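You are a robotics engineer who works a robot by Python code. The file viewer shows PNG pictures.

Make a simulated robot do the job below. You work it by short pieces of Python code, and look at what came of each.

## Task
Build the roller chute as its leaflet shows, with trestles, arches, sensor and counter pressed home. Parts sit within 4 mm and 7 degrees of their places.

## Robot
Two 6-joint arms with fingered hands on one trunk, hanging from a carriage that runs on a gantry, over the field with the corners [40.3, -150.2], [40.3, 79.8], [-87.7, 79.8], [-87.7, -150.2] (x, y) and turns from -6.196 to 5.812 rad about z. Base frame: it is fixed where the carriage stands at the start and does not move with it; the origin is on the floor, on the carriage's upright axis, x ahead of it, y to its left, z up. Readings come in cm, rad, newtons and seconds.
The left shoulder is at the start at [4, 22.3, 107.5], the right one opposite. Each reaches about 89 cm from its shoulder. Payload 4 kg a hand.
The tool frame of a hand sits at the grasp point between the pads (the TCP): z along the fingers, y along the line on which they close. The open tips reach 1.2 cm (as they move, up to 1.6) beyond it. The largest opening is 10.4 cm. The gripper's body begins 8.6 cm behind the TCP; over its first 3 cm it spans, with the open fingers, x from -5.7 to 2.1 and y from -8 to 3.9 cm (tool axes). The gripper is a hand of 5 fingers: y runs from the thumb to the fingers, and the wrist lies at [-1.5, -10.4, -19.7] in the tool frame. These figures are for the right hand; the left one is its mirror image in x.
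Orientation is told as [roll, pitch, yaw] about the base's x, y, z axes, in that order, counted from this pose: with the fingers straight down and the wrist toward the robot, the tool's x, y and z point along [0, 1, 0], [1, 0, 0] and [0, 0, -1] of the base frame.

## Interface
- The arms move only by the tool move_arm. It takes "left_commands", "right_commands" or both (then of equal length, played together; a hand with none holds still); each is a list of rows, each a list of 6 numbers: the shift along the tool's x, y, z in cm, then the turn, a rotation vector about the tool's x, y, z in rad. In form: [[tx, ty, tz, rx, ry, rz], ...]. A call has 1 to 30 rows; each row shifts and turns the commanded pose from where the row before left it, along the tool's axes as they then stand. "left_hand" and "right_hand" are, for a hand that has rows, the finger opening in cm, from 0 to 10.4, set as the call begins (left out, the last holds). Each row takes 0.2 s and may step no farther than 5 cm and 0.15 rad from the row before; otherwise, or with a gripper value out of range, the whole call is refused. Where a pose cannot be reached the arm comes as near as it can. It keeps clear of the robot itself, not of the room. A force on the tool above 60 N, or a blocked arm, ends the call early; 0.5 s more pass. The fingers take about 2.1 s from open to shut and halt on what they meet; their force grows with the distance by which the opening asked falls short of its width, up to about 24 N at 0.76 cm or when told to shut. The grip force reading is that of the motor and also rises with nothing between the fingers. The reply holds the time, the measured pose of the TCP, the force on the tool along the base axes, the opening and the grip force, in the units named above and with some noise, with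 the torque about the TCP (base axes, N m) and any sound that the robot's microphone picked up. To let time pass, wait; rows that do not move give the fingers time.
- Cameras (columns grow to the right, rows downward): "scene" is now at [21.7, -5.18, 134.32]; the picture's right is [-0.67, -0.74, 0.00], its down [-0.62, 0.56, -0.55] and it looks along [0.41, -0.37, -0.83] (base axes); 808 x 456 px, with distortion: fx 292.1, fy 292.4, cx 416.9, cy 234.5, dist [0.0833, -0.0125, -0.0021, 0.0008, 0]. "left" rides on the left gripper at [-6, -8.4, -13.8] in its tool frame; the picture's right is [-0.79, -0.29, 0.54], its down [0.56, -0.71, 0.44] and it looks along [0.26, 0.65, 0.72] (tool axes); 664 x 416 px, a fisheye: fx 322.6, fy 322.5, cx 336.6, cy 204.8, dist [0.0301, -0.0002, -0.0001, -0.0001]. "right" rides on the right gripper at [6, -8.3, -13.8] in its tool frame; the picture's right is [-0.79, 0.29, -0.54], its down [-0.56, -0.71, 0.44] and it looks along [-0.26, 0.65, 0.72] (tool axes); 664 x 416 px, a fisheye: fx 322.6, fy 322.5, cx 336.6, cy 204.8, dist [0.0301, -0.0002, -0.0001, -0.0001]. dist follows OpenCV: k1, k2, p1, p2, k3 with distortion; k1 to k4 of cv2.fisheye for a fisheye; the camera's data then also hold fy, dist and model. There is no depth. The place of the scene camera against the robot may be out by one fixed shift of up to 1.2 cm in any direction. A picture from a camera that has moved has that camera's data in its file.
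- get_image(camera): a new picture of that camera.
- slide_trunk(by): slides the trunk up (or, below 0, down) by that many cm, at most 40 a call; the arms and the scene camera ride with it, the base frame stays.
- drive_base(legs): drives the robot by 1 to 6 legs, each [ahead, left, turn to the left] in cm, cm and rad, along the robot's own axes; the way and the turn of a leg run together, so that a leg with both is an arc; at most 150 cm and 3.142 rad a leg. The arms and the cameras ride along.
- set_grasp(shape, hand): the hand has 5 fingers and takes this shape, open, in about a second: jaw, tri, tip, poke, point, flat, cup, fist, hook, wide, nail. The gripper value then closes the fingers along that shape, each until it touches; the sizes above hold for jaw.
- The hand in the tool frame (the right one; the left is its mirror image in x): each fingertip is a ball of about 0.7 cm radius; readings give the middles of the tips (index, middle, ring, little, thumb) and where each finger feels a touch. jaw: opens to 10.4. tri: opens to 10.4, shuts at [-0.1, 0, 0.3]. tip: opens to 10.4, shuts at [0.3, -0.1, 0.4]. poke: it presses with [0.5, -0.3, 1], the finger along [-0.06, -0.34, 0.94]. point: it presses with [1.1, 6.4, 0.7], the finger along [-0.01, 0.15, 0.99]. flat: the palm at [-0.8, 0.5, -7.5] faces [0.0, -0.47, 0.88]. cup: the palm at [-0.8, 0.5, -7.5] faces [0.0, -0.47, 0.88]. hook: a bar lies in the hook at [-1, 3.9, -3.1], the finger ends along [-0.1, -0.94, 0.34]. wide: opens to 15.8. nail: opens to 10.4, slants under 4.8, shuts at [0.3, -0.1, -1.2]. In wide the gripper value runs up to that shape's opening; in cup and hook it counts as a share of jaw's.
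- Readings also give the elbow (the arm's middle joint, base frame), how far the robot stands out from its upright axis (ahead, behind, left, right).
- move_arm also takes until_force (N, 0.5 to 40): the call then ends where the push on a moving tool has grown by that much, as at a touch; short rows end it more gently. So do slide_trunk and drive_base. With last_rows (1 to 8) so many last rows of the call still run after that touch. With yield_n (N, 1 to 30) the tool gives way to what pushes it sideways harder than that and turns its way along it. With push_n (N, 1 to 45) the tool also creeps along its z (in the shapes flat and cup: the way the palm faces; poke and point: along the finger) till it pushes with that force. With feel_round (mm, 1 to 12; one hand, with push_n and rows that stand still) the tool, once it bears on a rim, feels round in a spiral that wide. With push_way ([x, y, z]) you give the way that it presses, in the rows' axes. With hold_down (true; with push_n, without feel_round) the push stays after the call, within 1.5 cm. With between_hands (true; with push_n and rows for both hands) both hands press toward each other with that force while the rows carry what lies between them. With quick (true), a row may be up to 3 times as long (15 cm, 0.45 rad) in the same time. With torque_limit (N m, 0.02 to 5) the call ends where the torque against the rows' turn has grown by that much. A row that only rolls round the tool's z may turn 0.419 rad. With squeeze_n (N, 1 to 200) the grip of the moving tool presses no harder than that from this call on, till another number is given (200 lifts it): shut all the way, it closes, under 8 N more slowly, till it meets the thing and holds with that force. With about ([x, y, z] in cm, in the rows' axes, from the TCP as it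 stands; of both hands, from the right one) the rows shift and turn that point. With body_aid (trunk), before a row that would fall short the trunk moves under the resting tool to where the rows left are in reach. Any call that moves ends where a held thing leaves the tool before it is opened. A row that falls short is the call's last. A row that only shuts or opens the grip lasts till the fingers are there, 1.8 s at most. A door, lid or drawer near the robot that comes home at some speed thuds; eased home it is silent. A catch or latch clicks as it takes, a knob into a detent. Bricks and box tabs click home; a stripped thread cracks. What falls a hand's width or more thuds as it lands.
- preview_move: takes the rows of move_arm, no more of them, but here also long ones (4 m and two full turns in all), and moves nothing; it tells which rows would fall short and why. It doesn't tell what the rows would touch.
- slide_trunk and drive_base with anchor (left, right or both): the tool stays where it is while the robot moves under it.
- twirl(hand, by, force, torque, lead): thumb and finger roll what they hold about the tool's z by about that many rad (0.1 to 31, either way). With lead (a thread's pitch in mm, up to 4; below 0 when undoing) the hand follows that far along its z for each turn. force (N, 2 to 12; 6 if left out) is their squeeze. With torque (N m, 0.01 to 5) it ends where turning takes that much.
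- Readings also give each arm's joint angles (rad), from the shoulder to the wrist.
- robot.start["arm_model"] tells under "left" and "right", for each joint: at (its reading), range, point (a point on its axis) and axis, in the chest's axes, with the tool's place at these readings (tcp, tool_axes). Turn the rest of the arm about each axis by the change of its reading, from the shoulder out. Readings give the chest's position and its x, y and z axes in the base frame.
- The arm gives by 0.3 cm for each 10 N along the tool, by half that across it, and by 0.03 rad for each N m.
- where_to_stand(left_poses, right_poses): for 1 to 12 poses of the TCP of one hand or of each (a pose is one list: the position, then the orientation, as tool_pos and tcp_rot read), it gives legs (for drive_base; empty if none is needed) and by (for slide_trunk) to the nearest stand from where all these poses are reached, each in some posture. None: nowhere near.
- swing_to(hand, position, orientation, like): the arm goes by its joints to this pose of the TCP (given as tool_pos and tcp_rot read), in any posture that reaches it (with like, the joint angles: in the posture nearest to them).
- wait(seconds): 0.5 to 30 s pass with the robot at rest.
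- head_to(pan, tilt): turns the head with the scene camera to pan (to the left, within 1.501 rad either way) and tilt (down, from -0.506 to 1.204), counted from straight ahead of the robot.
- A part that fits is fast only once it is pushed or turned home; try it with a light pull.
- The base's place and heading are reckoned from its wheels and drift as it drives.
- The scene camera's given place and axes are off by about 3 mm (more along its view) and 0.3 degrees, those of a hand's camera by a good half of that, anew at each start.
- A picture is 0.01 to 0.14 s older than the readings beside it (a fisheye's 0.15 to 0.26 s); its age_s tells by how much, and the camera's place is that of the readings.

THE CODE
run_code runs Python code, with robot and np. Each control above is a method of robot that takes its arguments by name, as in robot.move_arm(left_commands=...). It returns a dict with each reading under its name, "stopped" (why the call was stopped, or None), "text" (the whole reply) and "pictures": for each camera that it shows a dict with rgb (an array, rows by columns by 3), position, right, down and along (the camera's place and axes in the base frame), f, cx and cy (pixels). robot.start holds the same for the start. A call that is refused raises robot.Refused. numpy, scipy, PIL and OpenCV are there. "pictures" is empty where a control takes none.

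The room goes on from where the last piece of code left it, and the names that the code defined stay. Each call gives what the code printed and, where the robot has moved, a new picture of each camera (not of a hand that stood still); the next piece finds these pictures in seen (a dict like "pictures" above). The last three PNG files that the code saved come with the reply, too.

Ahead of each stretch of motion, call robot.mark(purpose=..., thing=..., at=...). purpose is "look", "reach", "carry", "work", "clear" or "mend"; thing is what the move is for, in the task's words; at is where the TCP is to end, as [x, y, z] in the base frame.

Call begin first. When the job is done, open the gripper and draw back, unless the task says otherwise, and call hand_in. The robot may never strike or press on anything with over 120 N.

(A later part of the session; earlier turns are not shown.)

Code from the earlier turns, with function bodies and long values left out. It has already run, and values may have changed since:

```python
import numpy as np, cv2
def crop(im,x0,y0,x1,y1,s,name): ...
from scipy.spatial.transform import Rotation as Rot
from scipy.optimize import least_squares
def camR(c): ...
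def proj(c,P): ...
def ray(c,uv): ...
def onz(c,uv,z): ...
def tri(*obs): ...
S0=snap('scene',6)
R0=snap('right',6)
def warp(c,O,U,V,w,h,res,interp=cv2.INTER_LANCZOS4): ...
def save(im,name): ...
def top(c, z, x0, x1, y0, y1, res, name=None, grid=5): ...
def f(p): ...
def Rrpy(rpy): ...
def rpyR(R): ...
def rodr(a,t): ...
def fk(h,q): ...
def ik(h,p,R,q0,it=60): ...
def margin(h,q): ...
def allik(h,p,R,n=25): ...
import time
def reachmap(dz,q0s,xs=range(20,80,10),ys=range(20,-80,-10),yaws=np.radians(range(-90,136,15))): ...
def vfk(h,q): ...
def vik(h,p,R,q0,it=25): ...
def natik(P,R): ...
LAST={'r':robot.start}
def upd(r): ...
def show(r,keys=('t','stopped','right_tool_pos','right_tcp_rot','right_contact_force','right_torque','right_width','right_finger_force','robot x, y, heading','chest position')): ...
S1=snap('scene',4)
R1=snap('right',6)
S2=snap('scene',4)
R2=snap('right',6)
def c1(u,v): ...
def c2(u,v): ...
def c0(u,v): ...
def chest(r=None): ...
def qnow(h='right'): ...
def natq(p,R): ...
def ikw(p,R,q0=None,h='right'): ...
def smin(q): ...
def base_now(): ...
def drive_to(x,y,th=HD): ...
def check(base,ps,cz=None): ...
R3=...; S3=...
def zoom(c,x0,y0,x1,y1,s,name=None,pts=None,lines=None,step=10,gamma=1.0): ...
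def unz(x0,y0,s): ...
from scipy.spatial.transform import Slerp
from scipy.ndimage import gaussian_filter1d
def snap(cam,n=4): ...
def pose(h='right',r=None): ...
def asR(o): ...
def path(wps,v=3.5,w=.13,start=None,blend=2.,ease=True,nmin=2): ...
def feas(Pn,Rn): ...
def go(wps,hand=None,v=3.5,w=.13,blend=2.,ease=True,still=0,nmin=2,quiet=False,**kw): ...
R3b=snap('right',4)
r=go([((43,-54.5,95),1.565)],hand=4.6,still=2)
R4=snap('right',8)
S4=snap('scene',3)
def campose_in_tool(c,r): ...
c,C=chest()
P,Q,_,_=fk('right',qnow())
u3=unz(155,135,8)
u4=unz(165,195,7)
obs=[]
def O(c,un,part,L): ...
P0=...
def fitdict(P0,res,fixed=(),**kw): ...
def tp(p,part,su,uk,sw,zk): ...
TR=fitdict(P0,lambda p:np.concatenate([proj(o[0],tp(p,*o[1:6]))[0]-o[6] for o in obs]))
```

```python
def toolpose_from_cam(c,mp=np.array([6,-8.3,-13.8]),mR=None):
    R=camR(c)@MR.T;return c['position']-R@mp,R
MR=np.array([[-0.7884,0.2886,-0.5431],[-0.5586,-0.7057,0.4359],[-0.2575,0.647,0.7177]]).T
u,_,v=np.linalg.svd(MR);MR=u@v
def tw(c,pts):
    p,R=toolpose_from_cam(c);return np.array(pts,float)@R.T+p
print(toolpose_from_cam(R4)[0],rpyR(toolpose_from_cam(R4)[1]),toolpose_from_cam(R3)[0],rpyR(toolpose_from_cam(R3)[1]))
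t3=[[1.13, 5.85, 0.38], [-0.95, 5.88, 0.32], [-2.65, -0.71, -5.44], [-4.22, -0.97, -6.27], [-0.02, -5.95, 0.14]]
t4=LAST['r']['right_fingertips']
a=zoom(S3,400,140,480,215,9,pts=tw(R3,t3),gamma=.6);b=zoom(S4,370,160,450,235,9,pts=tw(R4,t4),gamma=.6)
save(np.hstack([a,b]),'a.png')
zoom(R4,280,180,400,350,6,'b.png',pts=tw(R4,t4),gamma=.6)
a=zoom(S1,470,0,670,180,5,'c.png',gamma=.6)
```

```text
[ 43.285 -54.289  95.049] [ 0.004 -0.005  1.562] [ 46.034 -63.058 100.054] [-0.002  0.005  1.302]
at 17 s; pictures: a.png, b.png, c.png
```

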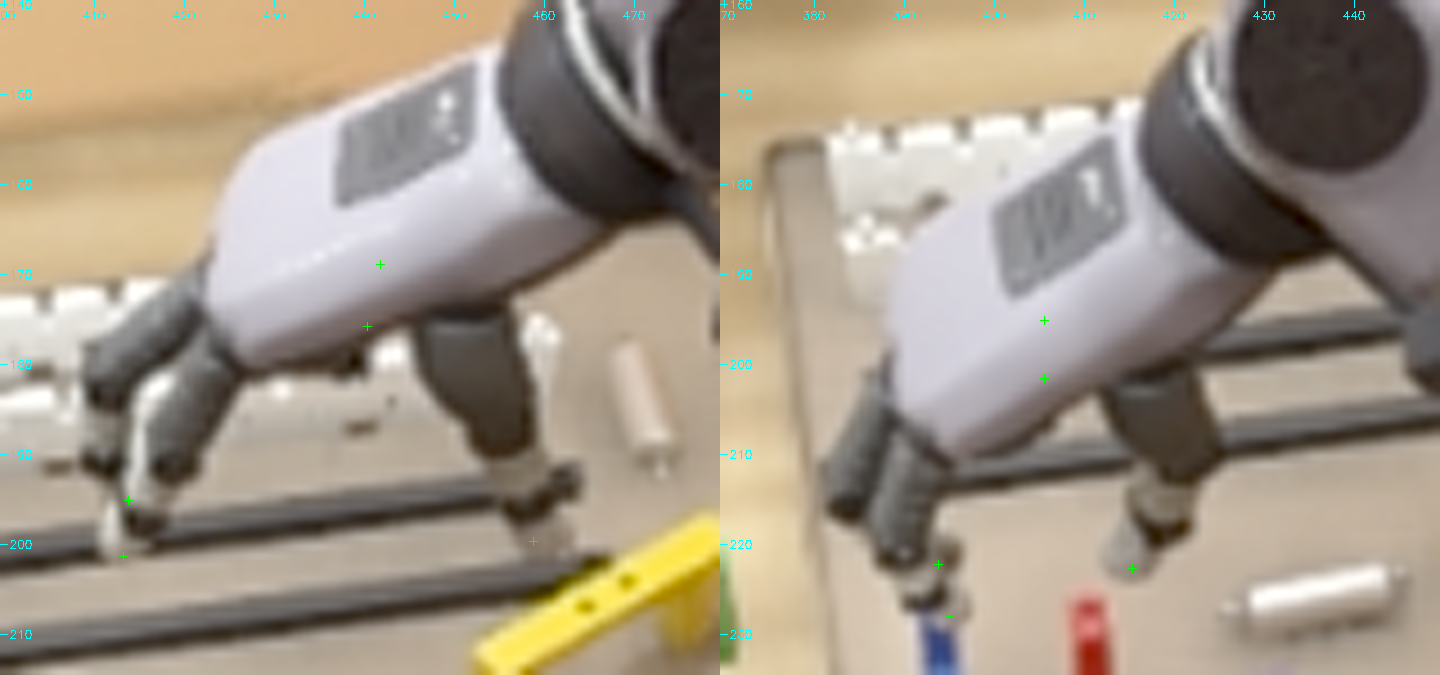

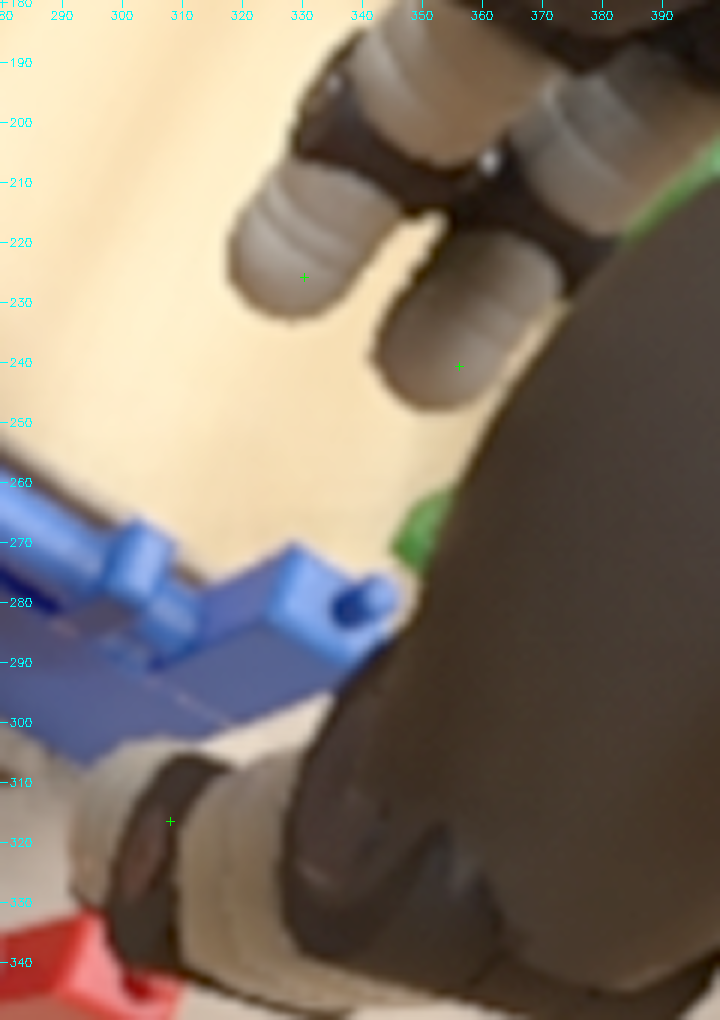

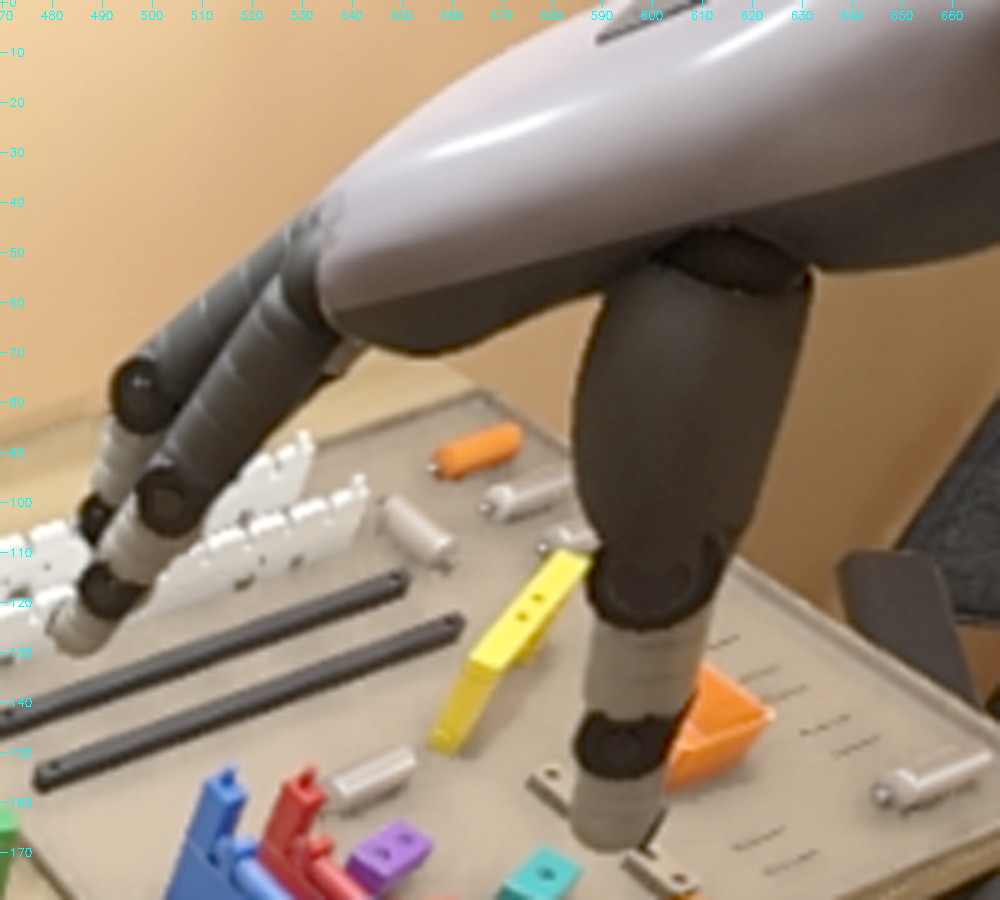

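```python
def Rt(yaw,tilt=0.,pitch=0.):
    # tilt: about the closing line, wrist toward tool +x ; pitch: about tool x, wrist toward tool -y
    return Rrpy([0,0,yaw])@rodr([0,1,0],-tilt)@rodr([1,0,0],-pitch)
CMD={}
def setcmd(p,R):
    c,C=chestf();CMD['p']=C.T@(np.array(p,float)-c);CMD['R']=C.T@R
def chestf(): return CMD['c'],CMD['C']
def getcmd():
    c,C=chestf();return C@CMD['p']+c,C@CMD['R']
CMD['c'],CMD['C']=np.zeros(3),np.eye(3)
setcmd((43.06,-54.41,95.1),Rrpy([0,0,1.565]))
def go(wps,hand=None,v=3.5,w=.13,blend=2.,ease=True,still=0,nmin=2,quiet=False,**kw):
    rows,Pn,Rn=path(wps,v,w,start=getcmd(),blend=blend,ease=ease,nmin=nmin)
    m,e=feas(Pn,Rn)
    if e>.3 or m<.02: raise Exception('path not feasible margin %.2f err %.2f'%(m,e))
    rows+=[[0.]*6]*still
    if hand is not None: kw['right_hand']=hand
    r=upd(robot.move_arm(right_commands=rows,**kw))
    if r['stopped'] or 'push_n' in kw or 'yield_n' in kw: setcmd(*pose())
    else: setcmd(Pn[-1],Rn[-1])
    if not quiet: show(r)
    return r
def grip(wd,n=1,**kw):
    r=upd(robot.move_arm(right_commands=[[0.]*6]*n,right_hand=wd,**kw));show(r);print(r['right_fingertips'],[(k,v) for k,v in r.items() if 'touch' in k or 'sound' in k or 'feel' in k]);return r
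Rg=Rt(np.pi/2+TR['bt'],.32);pg=np.array([TR['bx']-.1,TR['by'],83.8])
robot.mark(purpose='reach',thing='blue trestle',at=pg.tolist())
r=go([(pg+[0,0,7.5],Rg),(pg+[0,0,2],Rg)],hand=3.6,v=3)
r=go([(pg,Rg)],v=1.2,until_force=8,still=1)
R5=snap('right',6)
print(toolpose_from_cam(R5)[0],pg,rpyR(toolpose_from_cam(R5)[1]),rpyR(Rg))
print(r['text'])
```

```text
t=18.7; stopped=None; tool_pos=[42.1, -50.57, 86.11]; tcp_rot=[-0.315, -0.004, 1.553]; contact_force=[0.6, 0.6, -0.7]; torque=[0.02, -0.01, 0.03]; width=3.68; finger_force=0.1; robot x, y, heading=[-21.97, -57.19, 0.702]; chest position=[-22.18, -57.5, 131.24]
t=20.0; stopped=None; tool_pos=[42.24, -50.57, 83.94]; tcp_rot=[-0.316, -0.004, 1.553]; contact_force=[0.0, 0.4, -0.1]; torque=[-0.01, 0.0, 0.04]; width=3.68; finger_force=0.1; robot x, y, heading=[-21.97, -57.19, 0.702]; chest position=[-22.18, -57.5, 131.24]
[ 42.212 -50.46   83.918] [ 42.311 -50.524  83.8  ] [-0.313 -0.005  1.553] [-0.32   0.     1.555]
t: 20.0
left_tool_pos: [-4.69, 13.4, 123.07]
left_tcp_rot: [0.0, 0.001, 0.706]
left_contact_force: [-0.1, -0.2, -0.3]
left_torque: [0.02, -0.01, 0.0]
left_width: 10.37
left_finger_force: 0.0
left_shape: jaw
left_fingertips: [[-1.11, 5.79, 0.29], [1.02, 5.92, 0.42], [3.1, 5.89, 0.03], [5.45, 5.52, -1.79], [-0.05, -5.86, 0.22]]
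left_joint angles: [0.988, 0.463, 0.0, 1.663, 0.478, -1.997, 0.045]
left_elbow: [-22.5, -8.56, 117.23]
right_tool_pos: [42.24, -50.57, 83.94]
right_tcp_rot: [-0.316, -0.004, 1.553]
right_contact_force: [0.0, 0.4, -0.1]
right_torque: [-0.01, 0.0, 0.04]
right_width: 3.68
right_finger_force: 0.1
right_shape: tri
right_fingertips: [[0.82, 2.45, 0.47], [-1.02, 2.55, 0.37], [-2.61, -0.73, -5.53], [-4.22, -0.97, -6.27], [-0.04, -2.64, 0.38]]
right_joint angles: [0.15, 0.389, 0.0, 1.667, 0.695, -1.159, -0.944]
right_elbow: [9.49, -76.67, 100.28]
right joints allow a turn about the tool's z of: [3.84, -2.094]
trunk travel left (down, up): [-64.8, 15.2]
robot x, y, heading: [-21.97, -57.19, 0.702]
stands out: [66.8, 9.4, 48.7, 45.9]
chest position: [-22.18, -57.5, 131.24]
chest axes: [[0.7615, 0.6481, -0.0001], [-0.6481, 0.7615, 0.0], [0.0, 0.0001, 1.0]]
head pan, tilt: [-0.899, 0.981]
at 20 s; pictures: scene, right
```

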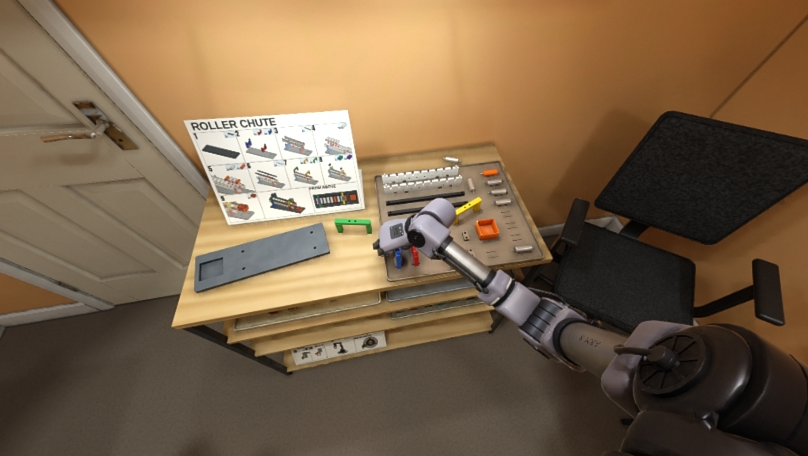

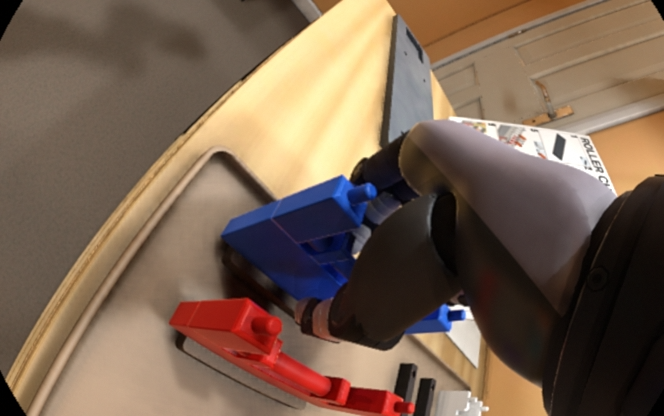

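```python
def box(x0,x1,y0,y1,z0,z1):
    return [[(x0,y0,z),(x1,y0,z),(x1,y1,z),(x0,y1,z),(x0,y0,z)] for z in (z0,z1)]+[[(x,y,z0),(x,y,z1)] for x in (x0,x1) for y in (y0,y1)]
def circ(c,r,ax=2,n=12):
    t=np.linspace(0,2*np.pi,n+1);o=np.zeros((n+1,3));a,b=[i for i in range(3) if i!=ax];o[:,a]=r*np.cos(t);o[:,b]=r*np.sin(t);return o+c
def xf(lines,p,R): return [np.array(l,float)@R.T+p for l in lines]
def trestle_lines(p,H):
    L=box(-p['L'],p['L'],-p['T'],p['T'],0,H+p['seam'])
    for s in (-1,1):
        L+=box(s*p['L'],s*p['Li'],-p['T'],p['T'],H+p['seam'],H)+box(s*p['Co'],s*p['Ci'],-p['T'],p['T'],H+p['seam'],H+p['col'])+[circ((s*p['P'],0,H+p['peg']),.2)]
    return L
def tl(p,part): return xf(trestle_lines(p,p[part+'top']-p['bot']),np.array([p[part+'x'],p[part+'y'],p['bot']]),rodr([0,0,1],p[part+'t']))
zoom(R5,160,160,480,416,4,'a.png',lines=tl(TR,'b')+tl(TR,'r'),gamma=.7)
zoom(R5,160,160,480,416,4,'b.png',gamma=.7)
S5=snap('scene',4)
zoom(S5,370,150,490,215,12,'c.png',gamma=1.3)
```

```text
at 20 s; pictures: a.png, b.png, c.png
```

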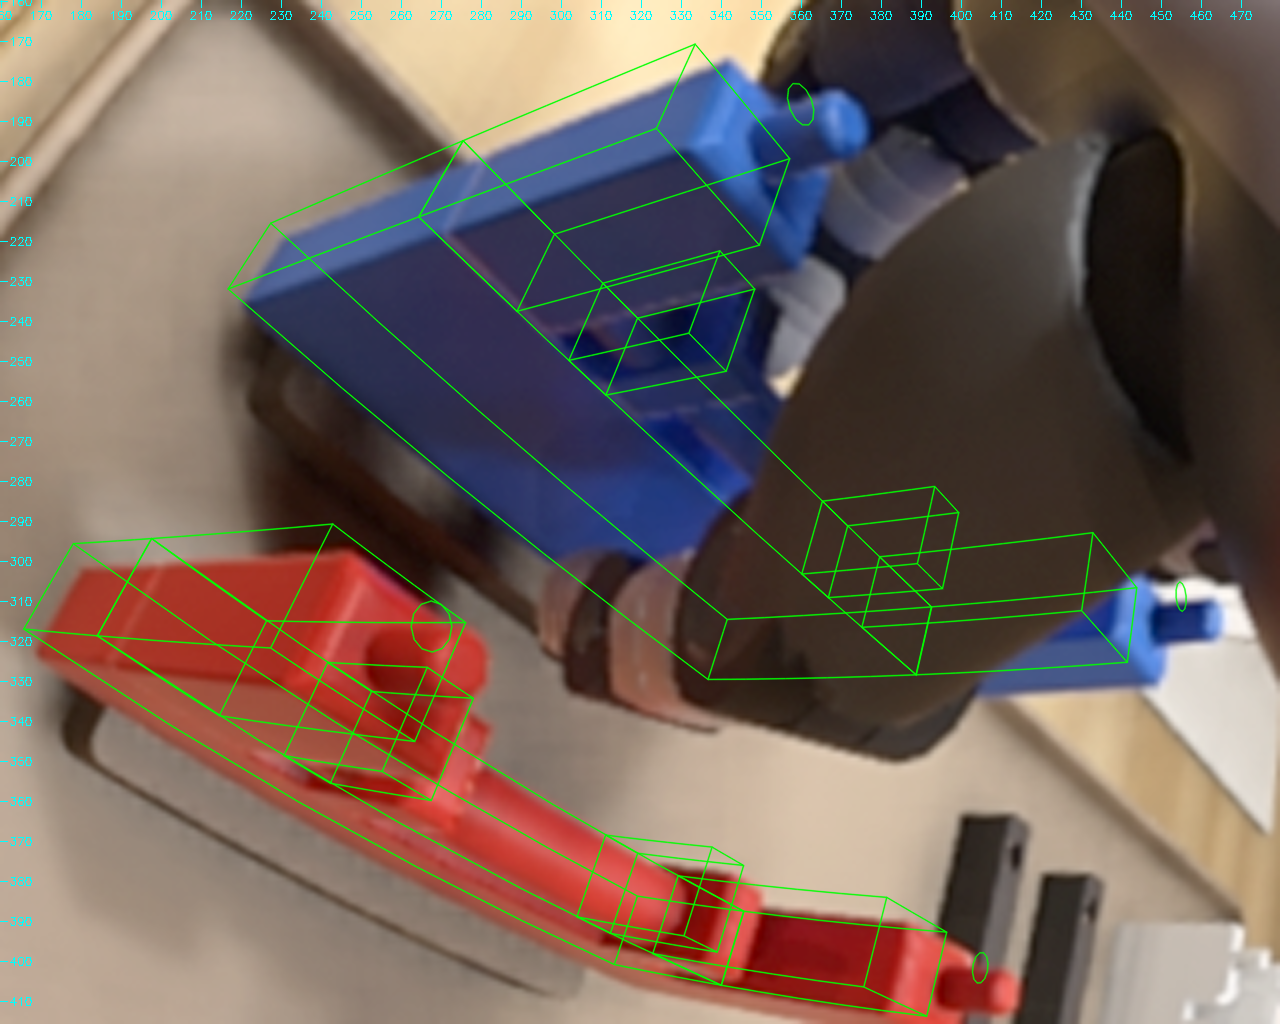

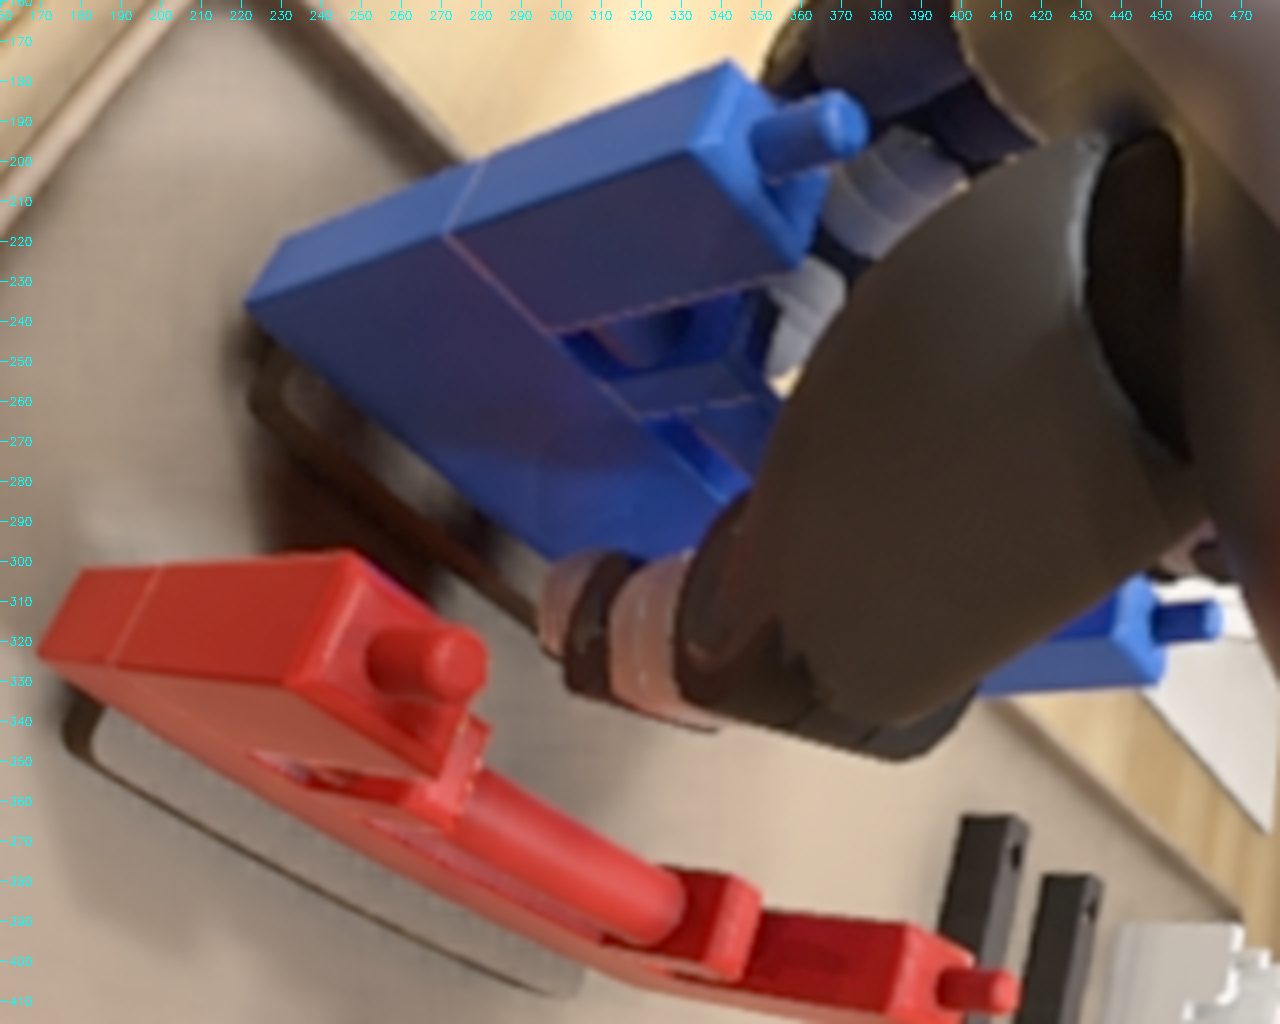

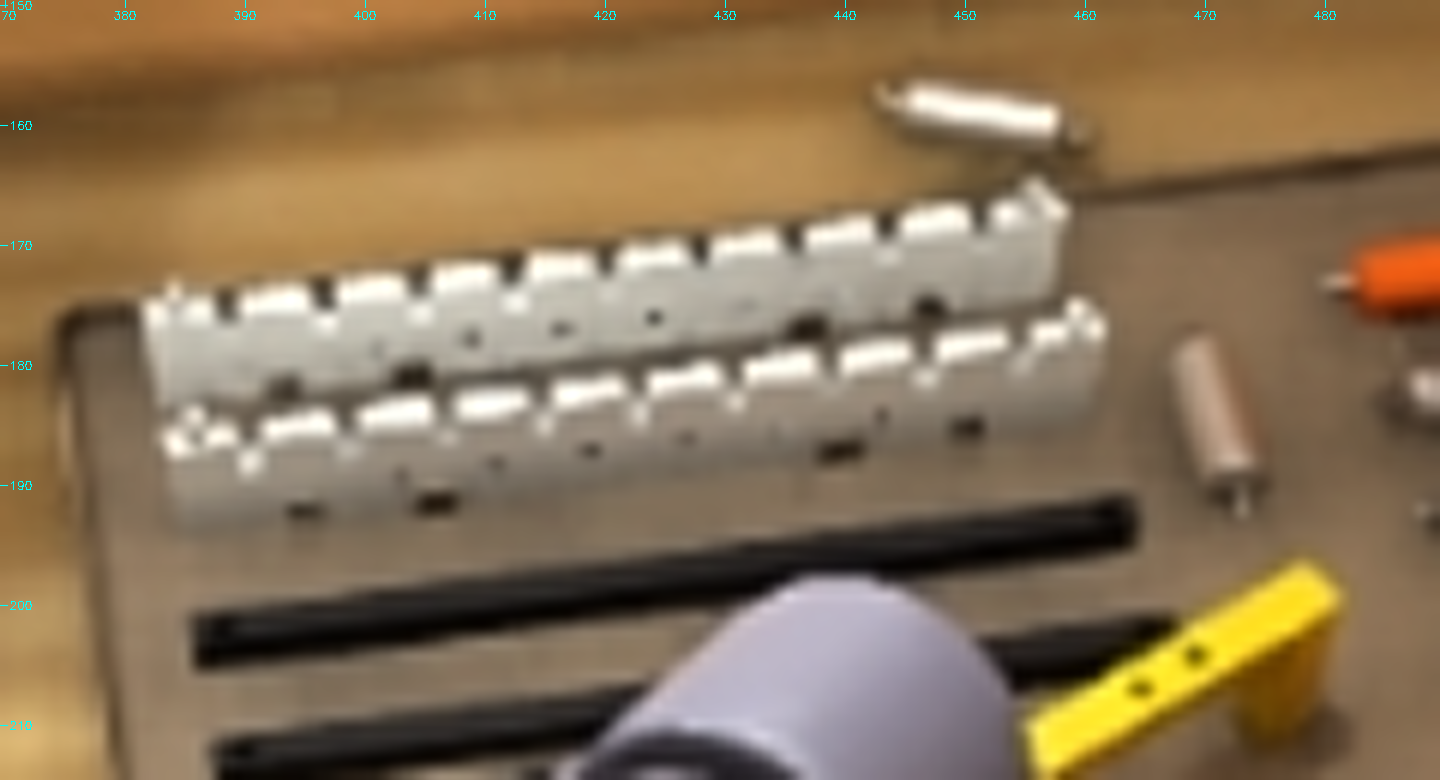

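```python
from scipy.ndimage import map_coordinates, gaussian_filter
CAL={'right':np.zeros(6),'scene':np.zeros(6)}
def cor(c,d=None):
    if c.get('cor'): c=c['raw']
    d=CAL[c['cam']] if d is None else d
    R=camR(c);R2=R@Rot.from_rotvec(d[3:]).as_matrix()
    return {**c,'position':c['position']+R@d[:3],'right':R2[:,0],'down':R2[:,1],'along':R2[:,2],'cor':True,'raw':c}
for c_ in (R0,R1,R2,R3,R4,R5): c_['cam']='right'
for c_ in (S0,S1,S2,S3,S4,S5): c_['cam']='scene'
R3['tips']=t3;R4['tips']=t4;R5['tips']=LAST['r']['right_fingertips']
_snap0=snap
def snap(cam,n=6):
    c=_snap0(cam,n);c['tips']=LAST['r']['right_fingertips'];c['rd']=LAST['r'];return c
# primitives: ('box',(x0,x1,y0,y1,z0,z1)) ; ('cyl',centre,axis index,radius,half length)
def B(*a): return ('box',np.array([sorted(a[0:2]),sorted(a[2:4]),sorted(a[4:6])],float))
def Cy(c,ax,r,h): return ('cyl',np.array(c,float),ax,r,h)
def hit(prim,o,P,eps=.03):
    d=P-o
    if prim[0]=='box':
        lo=prim[1][:,0]+eps;hi=prim[1][:,1]-eps
        with np.errstate(all='ignore'):
            a=(lo-o)/d;b=(hi-o)/d
        t0=np.minimum(a,b).max(1);t1=np.maximum(a,b).min(1)
    else:
        _,c,ax,r,h=prim;ij=[i for i in range(3) if i!=ax];oo=(o-c)[ij];dd=d[:,ij]
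        A=(dd**2).sum(1);Bq=dd@oo;Cq=oo@oo-(r-eps)**2;D=Bq**2-A*Cq;sq=np.sqrt(np.maximum(D,0))
        with np.errstate(all='ignore'):
            a=(c[ax]-h+eps-o[ax])/d[:,ax];b=(c[ax]+h-eps-o[ax])/d[:,ax]
        t0=np.maximum((-Bq-sq)/A,np.minimum(a,b));t1=np.where(D>0,np.minimum((-Bq+sq)/A,np.maximum(a,b)),-1)
    return (t0<t1)&(t0<1)&(t1>0)
def inside(prim,P,e=0):
    if prim[0]=='box': return ((P>prim[1][:,0]-e)&(P<prim[1][:,1]+e)).all(1)
    _,c,ax,r,h=prim;q=P-c;ij=[i for i in range(3) if i!=ax];return (np.abs(q[:,ax])<h+e)&(np.linalg.norm(q[:,ij],axis=1)<r+e)
def edge_pts(prims,o,counts=None,ds=.15):
    Ps=[];Ts=[];cn=[];ids=[];k=0;Ns=[]
    for pi,pr in enumerate(prims):
        if pr[0]=='box':
            b=pr[1]
            for ax in range(3):
                i,j=[a for a in range(3) if a!=ax]
                for si in (0,1):
                    for sj in (0,1):
                        n=counts[k] if counts else max(1,int((b[ax,1]-b[ax,0]-.2)/ds));k+=1;cn.append(n)
                        P=np.zeros((n,3));P[:,i]=b[i,si];P[:,j]=b[j,sj];P[:,ax]=b[ax,0]+.1+(b[ax,1]-b[ax,0]-.2)*(np.arange(n)+.5)/n
                        N=np.zeros((n,2,3));N[:,0,i]=2*si-1;N[:,1,j]=2*sj-1
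                        Ps.append(P);Ts.append(np.tile(np.eye(3)[ax],(n,1)));ids+=[pi]*n;Ns.append(N)
        else:
            _,c,ax,r,h=pr;i,j=[a for a in range(3) if a!=ax];q=o-c;a0=np.arctan2(q[j],q[i]);da=np.arccos(min(1,r/np.hypot(q[i],q[j])))
            for s in (-1,1):
                n=counts[k] if counts else max(1,int((2*h-.1)/ds));k+=1;cn.append(n)
                P=np.tile(c,(n,1));P[:,i]+=r*np.cos(a0+s*da);P[:,j]+=r*np.sin(a0+s*da);P[:,ax]+=(h-.05)*(2*(np.arange(n)+.5)/n-1)
                Ps.append(P);Ts.append(np.tile(np.eye(3)[ax],(n,1)));ids+=[pi]*n;Ns.append(np.zeros((n,2,3)))
                n=counts[k] if counts else max(8,int(2*np.pi*r/ds));k+=1;cn.append(n);t=np.arange(n)*2*np.pi/n
                P=np.tile(c,(n,1));P[:,i]+=r*np.cos(t);P[:,j]+=r*np.sin(t);P[:,ax]+=s*h;T=np.zeros((n,3));T[:,i]=-np.sin(t);T[:,j]=np.cos(t)
                Ps.append(P);Ts.append(T);ids+=[pi]*n;Ns.append(np.zeros((n,2,3)))
    return np.concatenate(Ps),np.concatenate(Ts),cn,np.array(ids),np.concatenate(Ns)
def toolpose(c):
    return toolpose_from_cam(c.get('raw',c))
PALM=np.array([(664,165),(612,182),(560,155),(480,122),(432,114),(408,124),(396,150),(398,180),(408,196),(440,300),(480,345),(535,392),(540,416),(664,416)],np.int32)
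def handhit(c,Pw):
    if c['cam']!='right' : return np.zeros(len(Pw),bool)
    p,R=toolpose(c);P=(Pw-p)@R;o=R.T@(c['position']-p);t=np.array(c['tips']);bad=np.zeros(len(P),bool)
    balls=[]
    def chain(pts,rs):
        for a,b,ra,rb in zip(pts[:-1],pts[1:],rs[:-1],rs[1:]):
            for s in np.linspace(0,1,6): balls.append((np.array(a)*(1-s)+np.array(b)*s,ra*(1-s)+rb*s))
    for i,kx in ((0,1.1),(1,-.9)):
        if t[i][2]>-3:
            mid=np.array([(t[i][0]+kx)/2,t[i][1]*.6+2.6,-3.3]);chain([t[i],t[i]*.5+mid*.5+[0,.3,.1],mid,(kx,3,-7.5)],[.9,1.05,1.15,1.2])
    th=t[4];chain([th,th*[1,.8,1]+[0,-1.7,-1.3],th*[1,.55,1]+[0,-3.1,-3.6],(0.2,-3.2+th[1]*.15,-7),(0,-2.5,-9)],[1.0,1.1,1.45,1.8,1.7])
    d=P-o;L=np.linalg.norm(d,axis=1);d/=L[:,None]
    for cc,r in balls:
        s=d@(cc-o);bad|=(np.linalg.norm(o+d*s[:,None]-cc,axis=1)<r)&(s<L+.5)
    m=np.zeros((416,664),np.uint8);cv2.fillPoly(m,[PALM],1);uv=np.clip(np.round(proj(c,Pw)).astype(int),0,[663,415])
    return bad|(m[uv[:,1],uv[:,0]]>0)
def visible(c,objs,k,ds=.15):
    prims,p,R=objs[k];o=R.T@(c['position']-p);P,T,cn,ids,N=edge_pts(prims,o,ds=ds);ok=np.ones(len(P),bool)
    for pi,pr in enumerate(prims):
        oth=ids!=pi
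        if pr[0]=='box': ok&=~(oth&(inside(pr,P+.06*(N[:,0]-N[:,1]))|inside(pr,P+.06*(N[:,1]-N[:,0])))&(np.abs(N).sum((1,2))>0))
        ok&=~(oth&inside(pr,P,-.02))
    Pw=P@R.T+p
    for prs,p2,R2 in objs:
        o2=R2.T@(c['position']-p2);P2=(Pw-p2)@R2
        for pr in prs: ok&=~hit(pr,o2,P2)
    uv=proj(c,Pw);H,W=c['rgb'].shape[:2]
    ok&=(uv[:,0]>4)&(uv[:,0]<W-5)&(uv[:,1]>4)&(uv[:,1]<H-5)&((Pw-c['position'])@c['along']>1)
    ok&=~handhit(c,Pw)
    for poly in c.get('masks',[]):
        ok&=np.array([cv2.pointPolygonTest(np.array(poly,np.float32),(float(a),float(b)),False)<0 for a,b in uv])
    return ok,Pw,T@R.T,cn
def findedge(c,uv,tn,rng,thr=3.):
    raw=c.get('raw',c)
    if 'lin' not in raw: raw['lin']=gaussian_filter(raw['rgb'].astype(np.float32),(.5,.5,0))
    im=raw['lin'];n=np.c_[-tn[:,1],tn[:,0]];s=np.arange(-rng-1,rng+1.01,.25)
    X=uv[:,None,None,:]+s[None,:,None,None]*n[:,None,None,:]+np.array([-1,0,1])[None,None,:,None]*tn[:,None,None,:]
    pr=np.stack([map_coordinates(im[...,k],[X[...,1],X[...,0]],order=1,mode='nearest').mean(2) for k in range(3)],-1)
    g=np.linalg.norm(gaussian_filter1d(pr,2,axis=1,order=1),axis=2)*4
    pk=(g[:,1:-1]>g[:,:-2])&(g[:,1:-1]>=g[:,2:])&(np.abs(s[1:-1])<=rng)
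    sc=np.where(pk,np.sqrt(g[:,1:-1])*np.exp(-(s[1:-1]/rng)**2*.7),0);i=sc.argmax(1)+1;a=np.arange(len(uv))
    g0,g1,g2=g[a,i-1],g[a,i],g[a,i+1];off=s[i]+.25*.5*(g0-g2)/np.minimum(g0-2*g1+g2,-1e-6)
    ok=(sc.max(1)>0)&(g1>thr)
    return uv+off[:,None]*n,n,ok,np.clip(g1/15,0,1)**.5
def efit(P0,scene,views,free,rngs=(6,3,2,1.5),prior=None,extra=None,camf=None,ds=.15,verbose=True,nfit=None):
    # scene(p,view index)-> list of (prims,pos,R); first nfit objects are fitted
    camf=camf or (lambda p,c:cor(c));p=dict(P0);prior=prior or {}
    for rng in rngs:
        M=[]
        for vi,c0 in enumerate(views):
            c=camf(p,c0);objs=scene(p,vi)
            for k in range(nfit or len(objs)):
                ok,Pw,T,cn=visible(c,objs,k,ds)
                if ok.sum()==0: continue
                idx=np.where(ok)[0];uv=proj(c,Pw[idx]);tn=proj(c,Pw[idx]+.01*T[idx])-uv;tn/=np.linalg.norm(tn,axis=1)[:,None]+1e-12
                e,n,g,wt=findedge(c,uv,tn,rng);M.append((vi,k,cn,idx[g],e[g],n[g],wt[g]))
        def res(x):
            q={**p,**dict(zip(free,x))};out=[];cache={}
            for vi,k,cn,idx,e,n,wt in M:
                if vi not in cache: cache[vi]=(camf(q,views[vi]),scene(q,vi))
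                c,objs=cache[vi];prims,pp,R=objs[k]
                P=edge_pts(prims,R.T@(c['position']-pp),cn)[0][idx]@R.T+pp
                d=((proj(c,P)-e)*n).sum(1) if len(P) else np.zeros(0);sg=max(.5,rng/4)
                out.append(wt*np.sign(d)*sg*np.sqrt(np.log1p((d/sg)**2)))
            out.append(np.array([(q[k]-m)/s_ for k,(m,s_) in prior.items()]))
            if extra: out.append(extra(q))
            return np.concatenate(out)
        s=least_squares(res,[p[k] for k in free],x_scale='jac',max_nfev=12);p.update(zip(free,s.x))
    sd=np.sqrt(np.diag(np.linalg.pinv(s.jac.T@s.jac)))
    if verbose: print('n %d rms %.2f |'%(len(s.fun),np.sqrt(np.mean(s.fun**2))),' '.join('%s=%.3f(%.3f)'%(k,p[k],e) for k,e in zip(free,sd)))
    return p
def overlay(c,objs,x0,y0,x1,y1,s,name=None,gamma=.8,nfit=None,pts=None):
    c=c if c.get('cor') else cor(c)
    im=zoom(c,x0,y0,x1,y1,s,gamma=gamma,step=20,pts=pts)
    for k in range(nfit or len(objs)):
        ok,Pw,T,cn=visible(c,objs,k,.08)
        for u,v in (proj(c,Pw[ok])-[x0,y0]+.5)*s-.5 if ok.any() else []: cv2.circle(im,(int(round(u)),int(round(v))),1,(0,255,0),-1)
    if name: save(im,name)
    return im
def trestle(p,H):
    L=[B(-p['L'],p['L'],-p['T'],p['T'],0,H+p['seam']),Cy((0,0,H+p['bar']),0,p['br'],p['Li'])]
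    for s in (-1,1):
        L+=[B(s*p['L'],s*p['Li'],-p['T'],p['T'],H+p['seam'],H),B(s*p['Co'],s*p['Ci'],-p['T'],p['T'],H+p['seam'],H+p['col']),Cy((s*p['P'],0,H+p['peg']/2),2,p['pr'],p['peg']/2)]
    return L
def Rz(t): return rodr([0,0,1],t)
def scT(p,vi): return [(trestle(p,p[k+'top']-p['bot']),np.array([p[k+'x'],p[k+'y'],p['bot']]),Rz(p[k+'t'])) for k in 'br']
u5=unz(160,160,4)
O(R5,u5,'b',[((-1,'L',1,'top'),(731,56)),((-1,'L',-1,'top'),(690,149)),((-1,'Li',-1,'top'),(800,269)),((-1,'L',-1,'bot'),(243,303)),((-1,'L',1,'bot'),(282,240)),((-1,'P',0,'peg'),(846,125)),((1,'P',0,'peg'),(1215,619)),((1,'L',-1,'top'),(1160,684)),((-1,'L',-1,'seam'),(443,232))])
O(R5,u5,'r',[((-1,'L',1,'top'),(350,548)),((-1,'L',-1,'top'),(292,686)),((-1,'L',-1,'bot'),(36,658)),((-1,'L',1,'bot'),(82,569)),((-1,'P',0,'peg'),(460,662)),((1,'P',0,'peg'),(1005,992)),((1,'Li',1,'top'),(910,923))])
ck=['c%d'%i for i in range(6)]
def camf(p,c): return cor(c,np.array([p[k] for k in ck]))
cprior={k:(0,s_) for k,s_ in zip(ck,[.15,.15,.2,.003,.003,.003])}
T1=fitdict({**TR,**{k:0. for k in ck}},lambda p:np.concatenate([proj(camf(p,o[0]),tp(p,*o[1:6]))[0]-o[6] for o in obs]+[[.6*p[k]/cprior[k][1] for k in ck]]),loss='soft_l1')
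t0=time.time()
T1.update(bar=-2.45,br=.5,pr=.25)
T2=efit(T1,scT,[R3,R4,R5],list(T1),rngs=(2.5,1.5,1.5),prior=cprior,camf=camf)
print(time.time()-t0)
overlay(camf(T2,R5),scT(T2,0),160,160,480,416,4,'a.png');overlay(camf(T2,R4),scT(T2,0),165,195,355,365,6,'b.png')
```

```text
rms 0.63 max 3.19 bx=41.890(0.091) by=-50.930(0.160) bt=-0.023(0.005) rx=41.794(0.083) ry=-55.960(0.153) rt=-0.023(0.005) L=5.285(0.017) Li=3.661(0.016) P=4.611(0.020) Ci=2.092(0.022) Co=2.768(0.022) T=0.586(0.008) bot=81.115(0.093) btop=88.731(0.103) rtop=86.691(0.102) peg=0.972(0.021) col=-1.609(0.042) seam=-3.403(0.041) c0=-0.051(0.121) c1=-0.507(0.140) c2=-0.274(0.075) c3=-0.010(0.003) c4=-0.007(0.002) c5=0.002(0.003)
n 2890 rms 0.40 | bx=41.969(0.049) by=-51.102(0.088) bt=-0.028(0.003) rx=41.855(0.044) ry=-56.171(0.085) rt=-0.028(0.003) L=5.275(0.009) Li=3.636(0.008) P=4.599(0.011) Ci=2.069(0.011) Co=2.765(0.011) T=0.594(0.004) bot=81.089(0.060) btop=88.749(0.063) rtop=86.740(0.063) peg=0.936(0.019) col=-1.671(0.019) seam=-3.389(0.026) c0=-0.069(0.077) c1=-0.352(0.074) c2=-0.272(0.039) c3=-0.012(0.002) c4=-0.007(0.001) c5=0.004(0.002) bar=-2.615(0.025) br=0.451(0.007) pr=0.273(0.006)
6.787291526794434
at 20 s; pictures: a.png, b.png
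```

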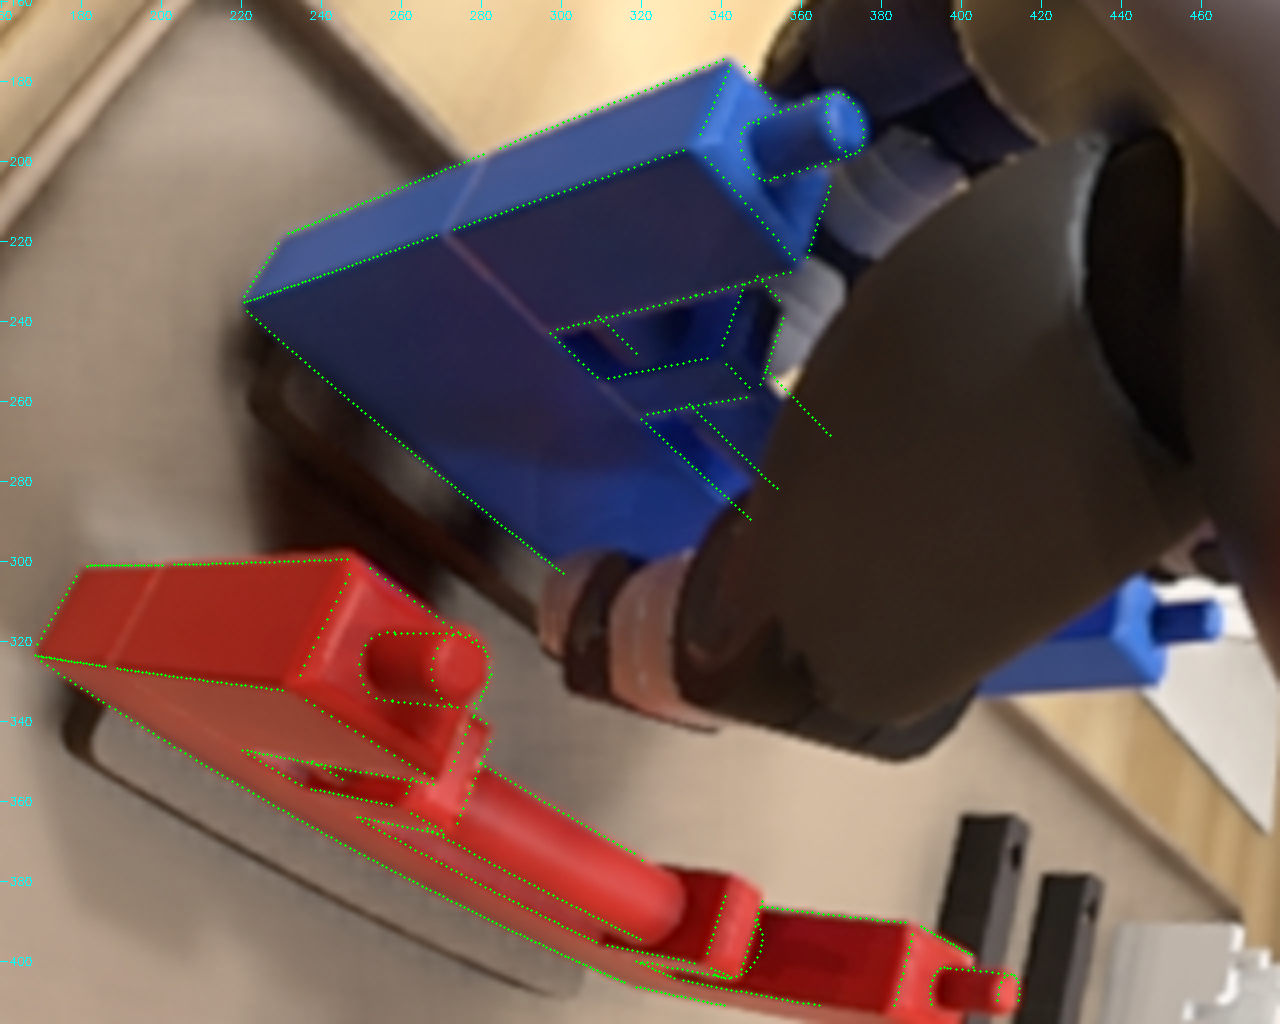

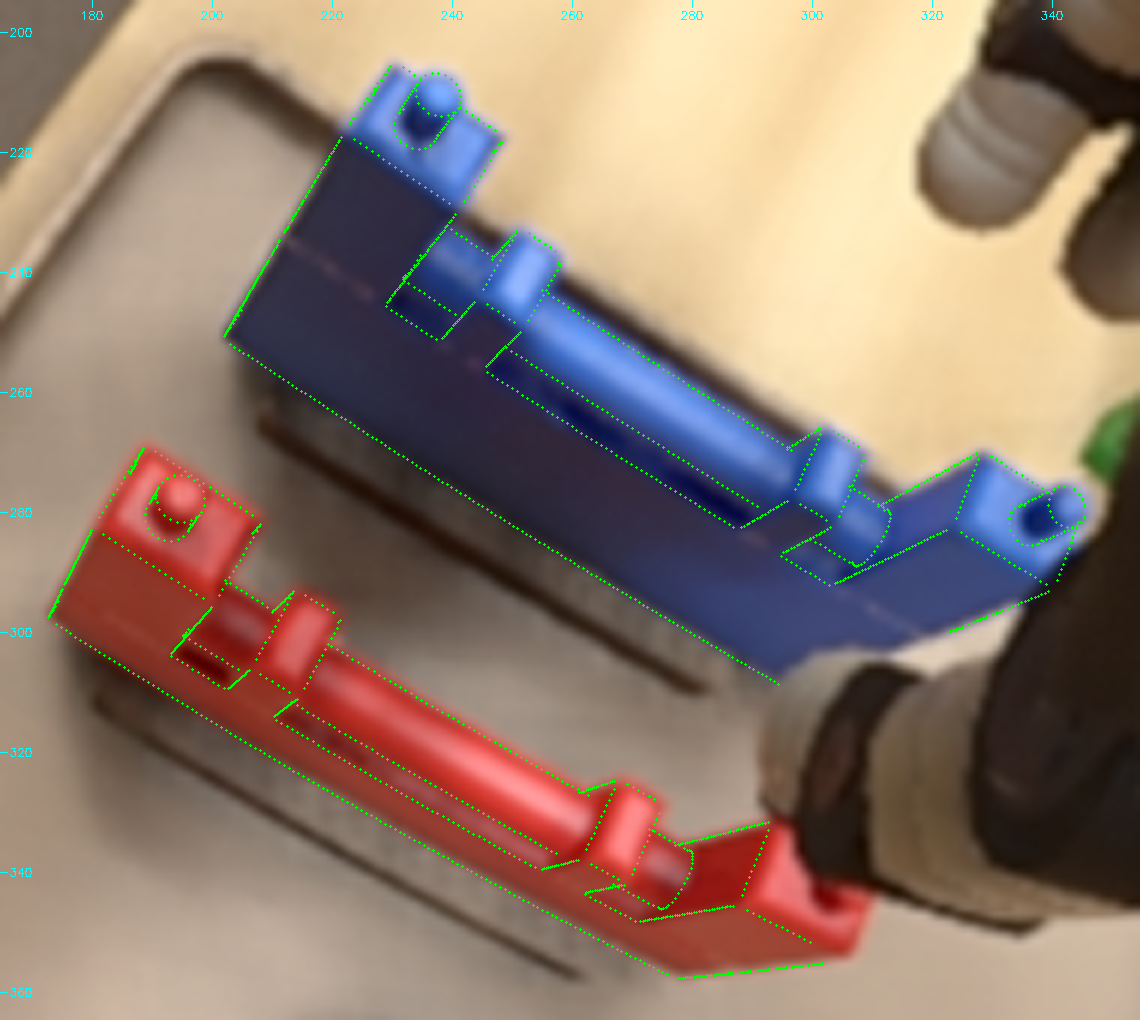

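```python
VW=[R3,R4,R5]
for i,c_ in enumerate(VW): c_['id']=i
def camf(p,c):
    d=np.array([p[k] for k in ck]);c2=cor(c,d)
    if 'v%d0'%c.get('id',-1) in p:
        e=np.array([p['v%d%d'%(c['id'],i)] for i in range(6)]);tp_,_=toolpose(c);Rd=Rot.from_rotvec(e[3:]).as_matrix()
        c2.update(position=tp_+e[:3]+Rd@(c2['position']-tp_),right=Rd@c2['right'],down=Rd@c2['down'],along=Rd@c2['along'])
    return c2
def vprior(ids,sp=.06,sr=.002): return {'v%d%d'%(i,k):(0,sp if k<3 else sr) for i in ids for k in range(6)}
vp=vprior([0,1,2])
T3=efit({**T2,**{k:0. for k in vp}},scT,VW,list(T2)+list(vp),rngs=(1.5,1.5),prior={k:(m,s_/.4) for k,(m,s_) in {**cprior,**vp}.items()},camf=camf)
a=zoom(cor(R4,np.array([T3[k] for k in ck])),280,180,400,350,5,pts=tw(R4,t4),gamma=.6)
b=zoom(cor(R3,np.array([T3[k] for k in ck])),300,140,420,310,5,pts=tw(R3,t3),gamma=.6)
save(np.hstack([a,b]),'a.png')
zoom(cor(R3,np.array([T3[k] for k in ck])),250,310,370,416,6,'b.png',pts=tw(R3,t3),gamma=.6);
```

```text
n 2807 rms 0.36 | bx=42.383(0.321) by=-50.982(0.423) bt=-0.014(0.008) rx=42.322(0.315) ry=-55.983(0.409) rt=-0.012(0.007) L=5.264(0.052) Li=3.633(0.036) P=4.596(0.046) Ci=2.068(0.023) Co=2.762(0.029) T=0.585(0.007) bot=81.254(0.406) btop=88.696(0.382) rtop=86.684(0.387) peg=0.931(0.020) col=-1.638(0.024) seam=-3.351(0.045) c0=0.010(0.303) c1=0.109(0.325) c2=0.027(0.429) c3=0.002(0.005) c4=0.002(0.004) c5=-0.002(0.005) bar=-2.621(0.035) br=0.463(0.008) pr=0.271(0.007) v00=-0.037(0.114) v01=-0.004(0.123) v02=0.046(0.118) v03=0.001(0.003) v04=-0.000(0.003) v05=-0.001(0.003) v10=0.012(0.107) v11=-0.077(0.094) v12=-0.079(0.098) v13=0.001(0.003) v14=-0.000(0.003) v15=-0.000(0.003) v20=0.025(0.118) v21=0.081(0.107) v22=0.034(0.138) v23=-0.001(0.003) v24=-0.000(0.003) v25=0.002(0.003)
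at 20 s; pictures: a.png, b.png
```

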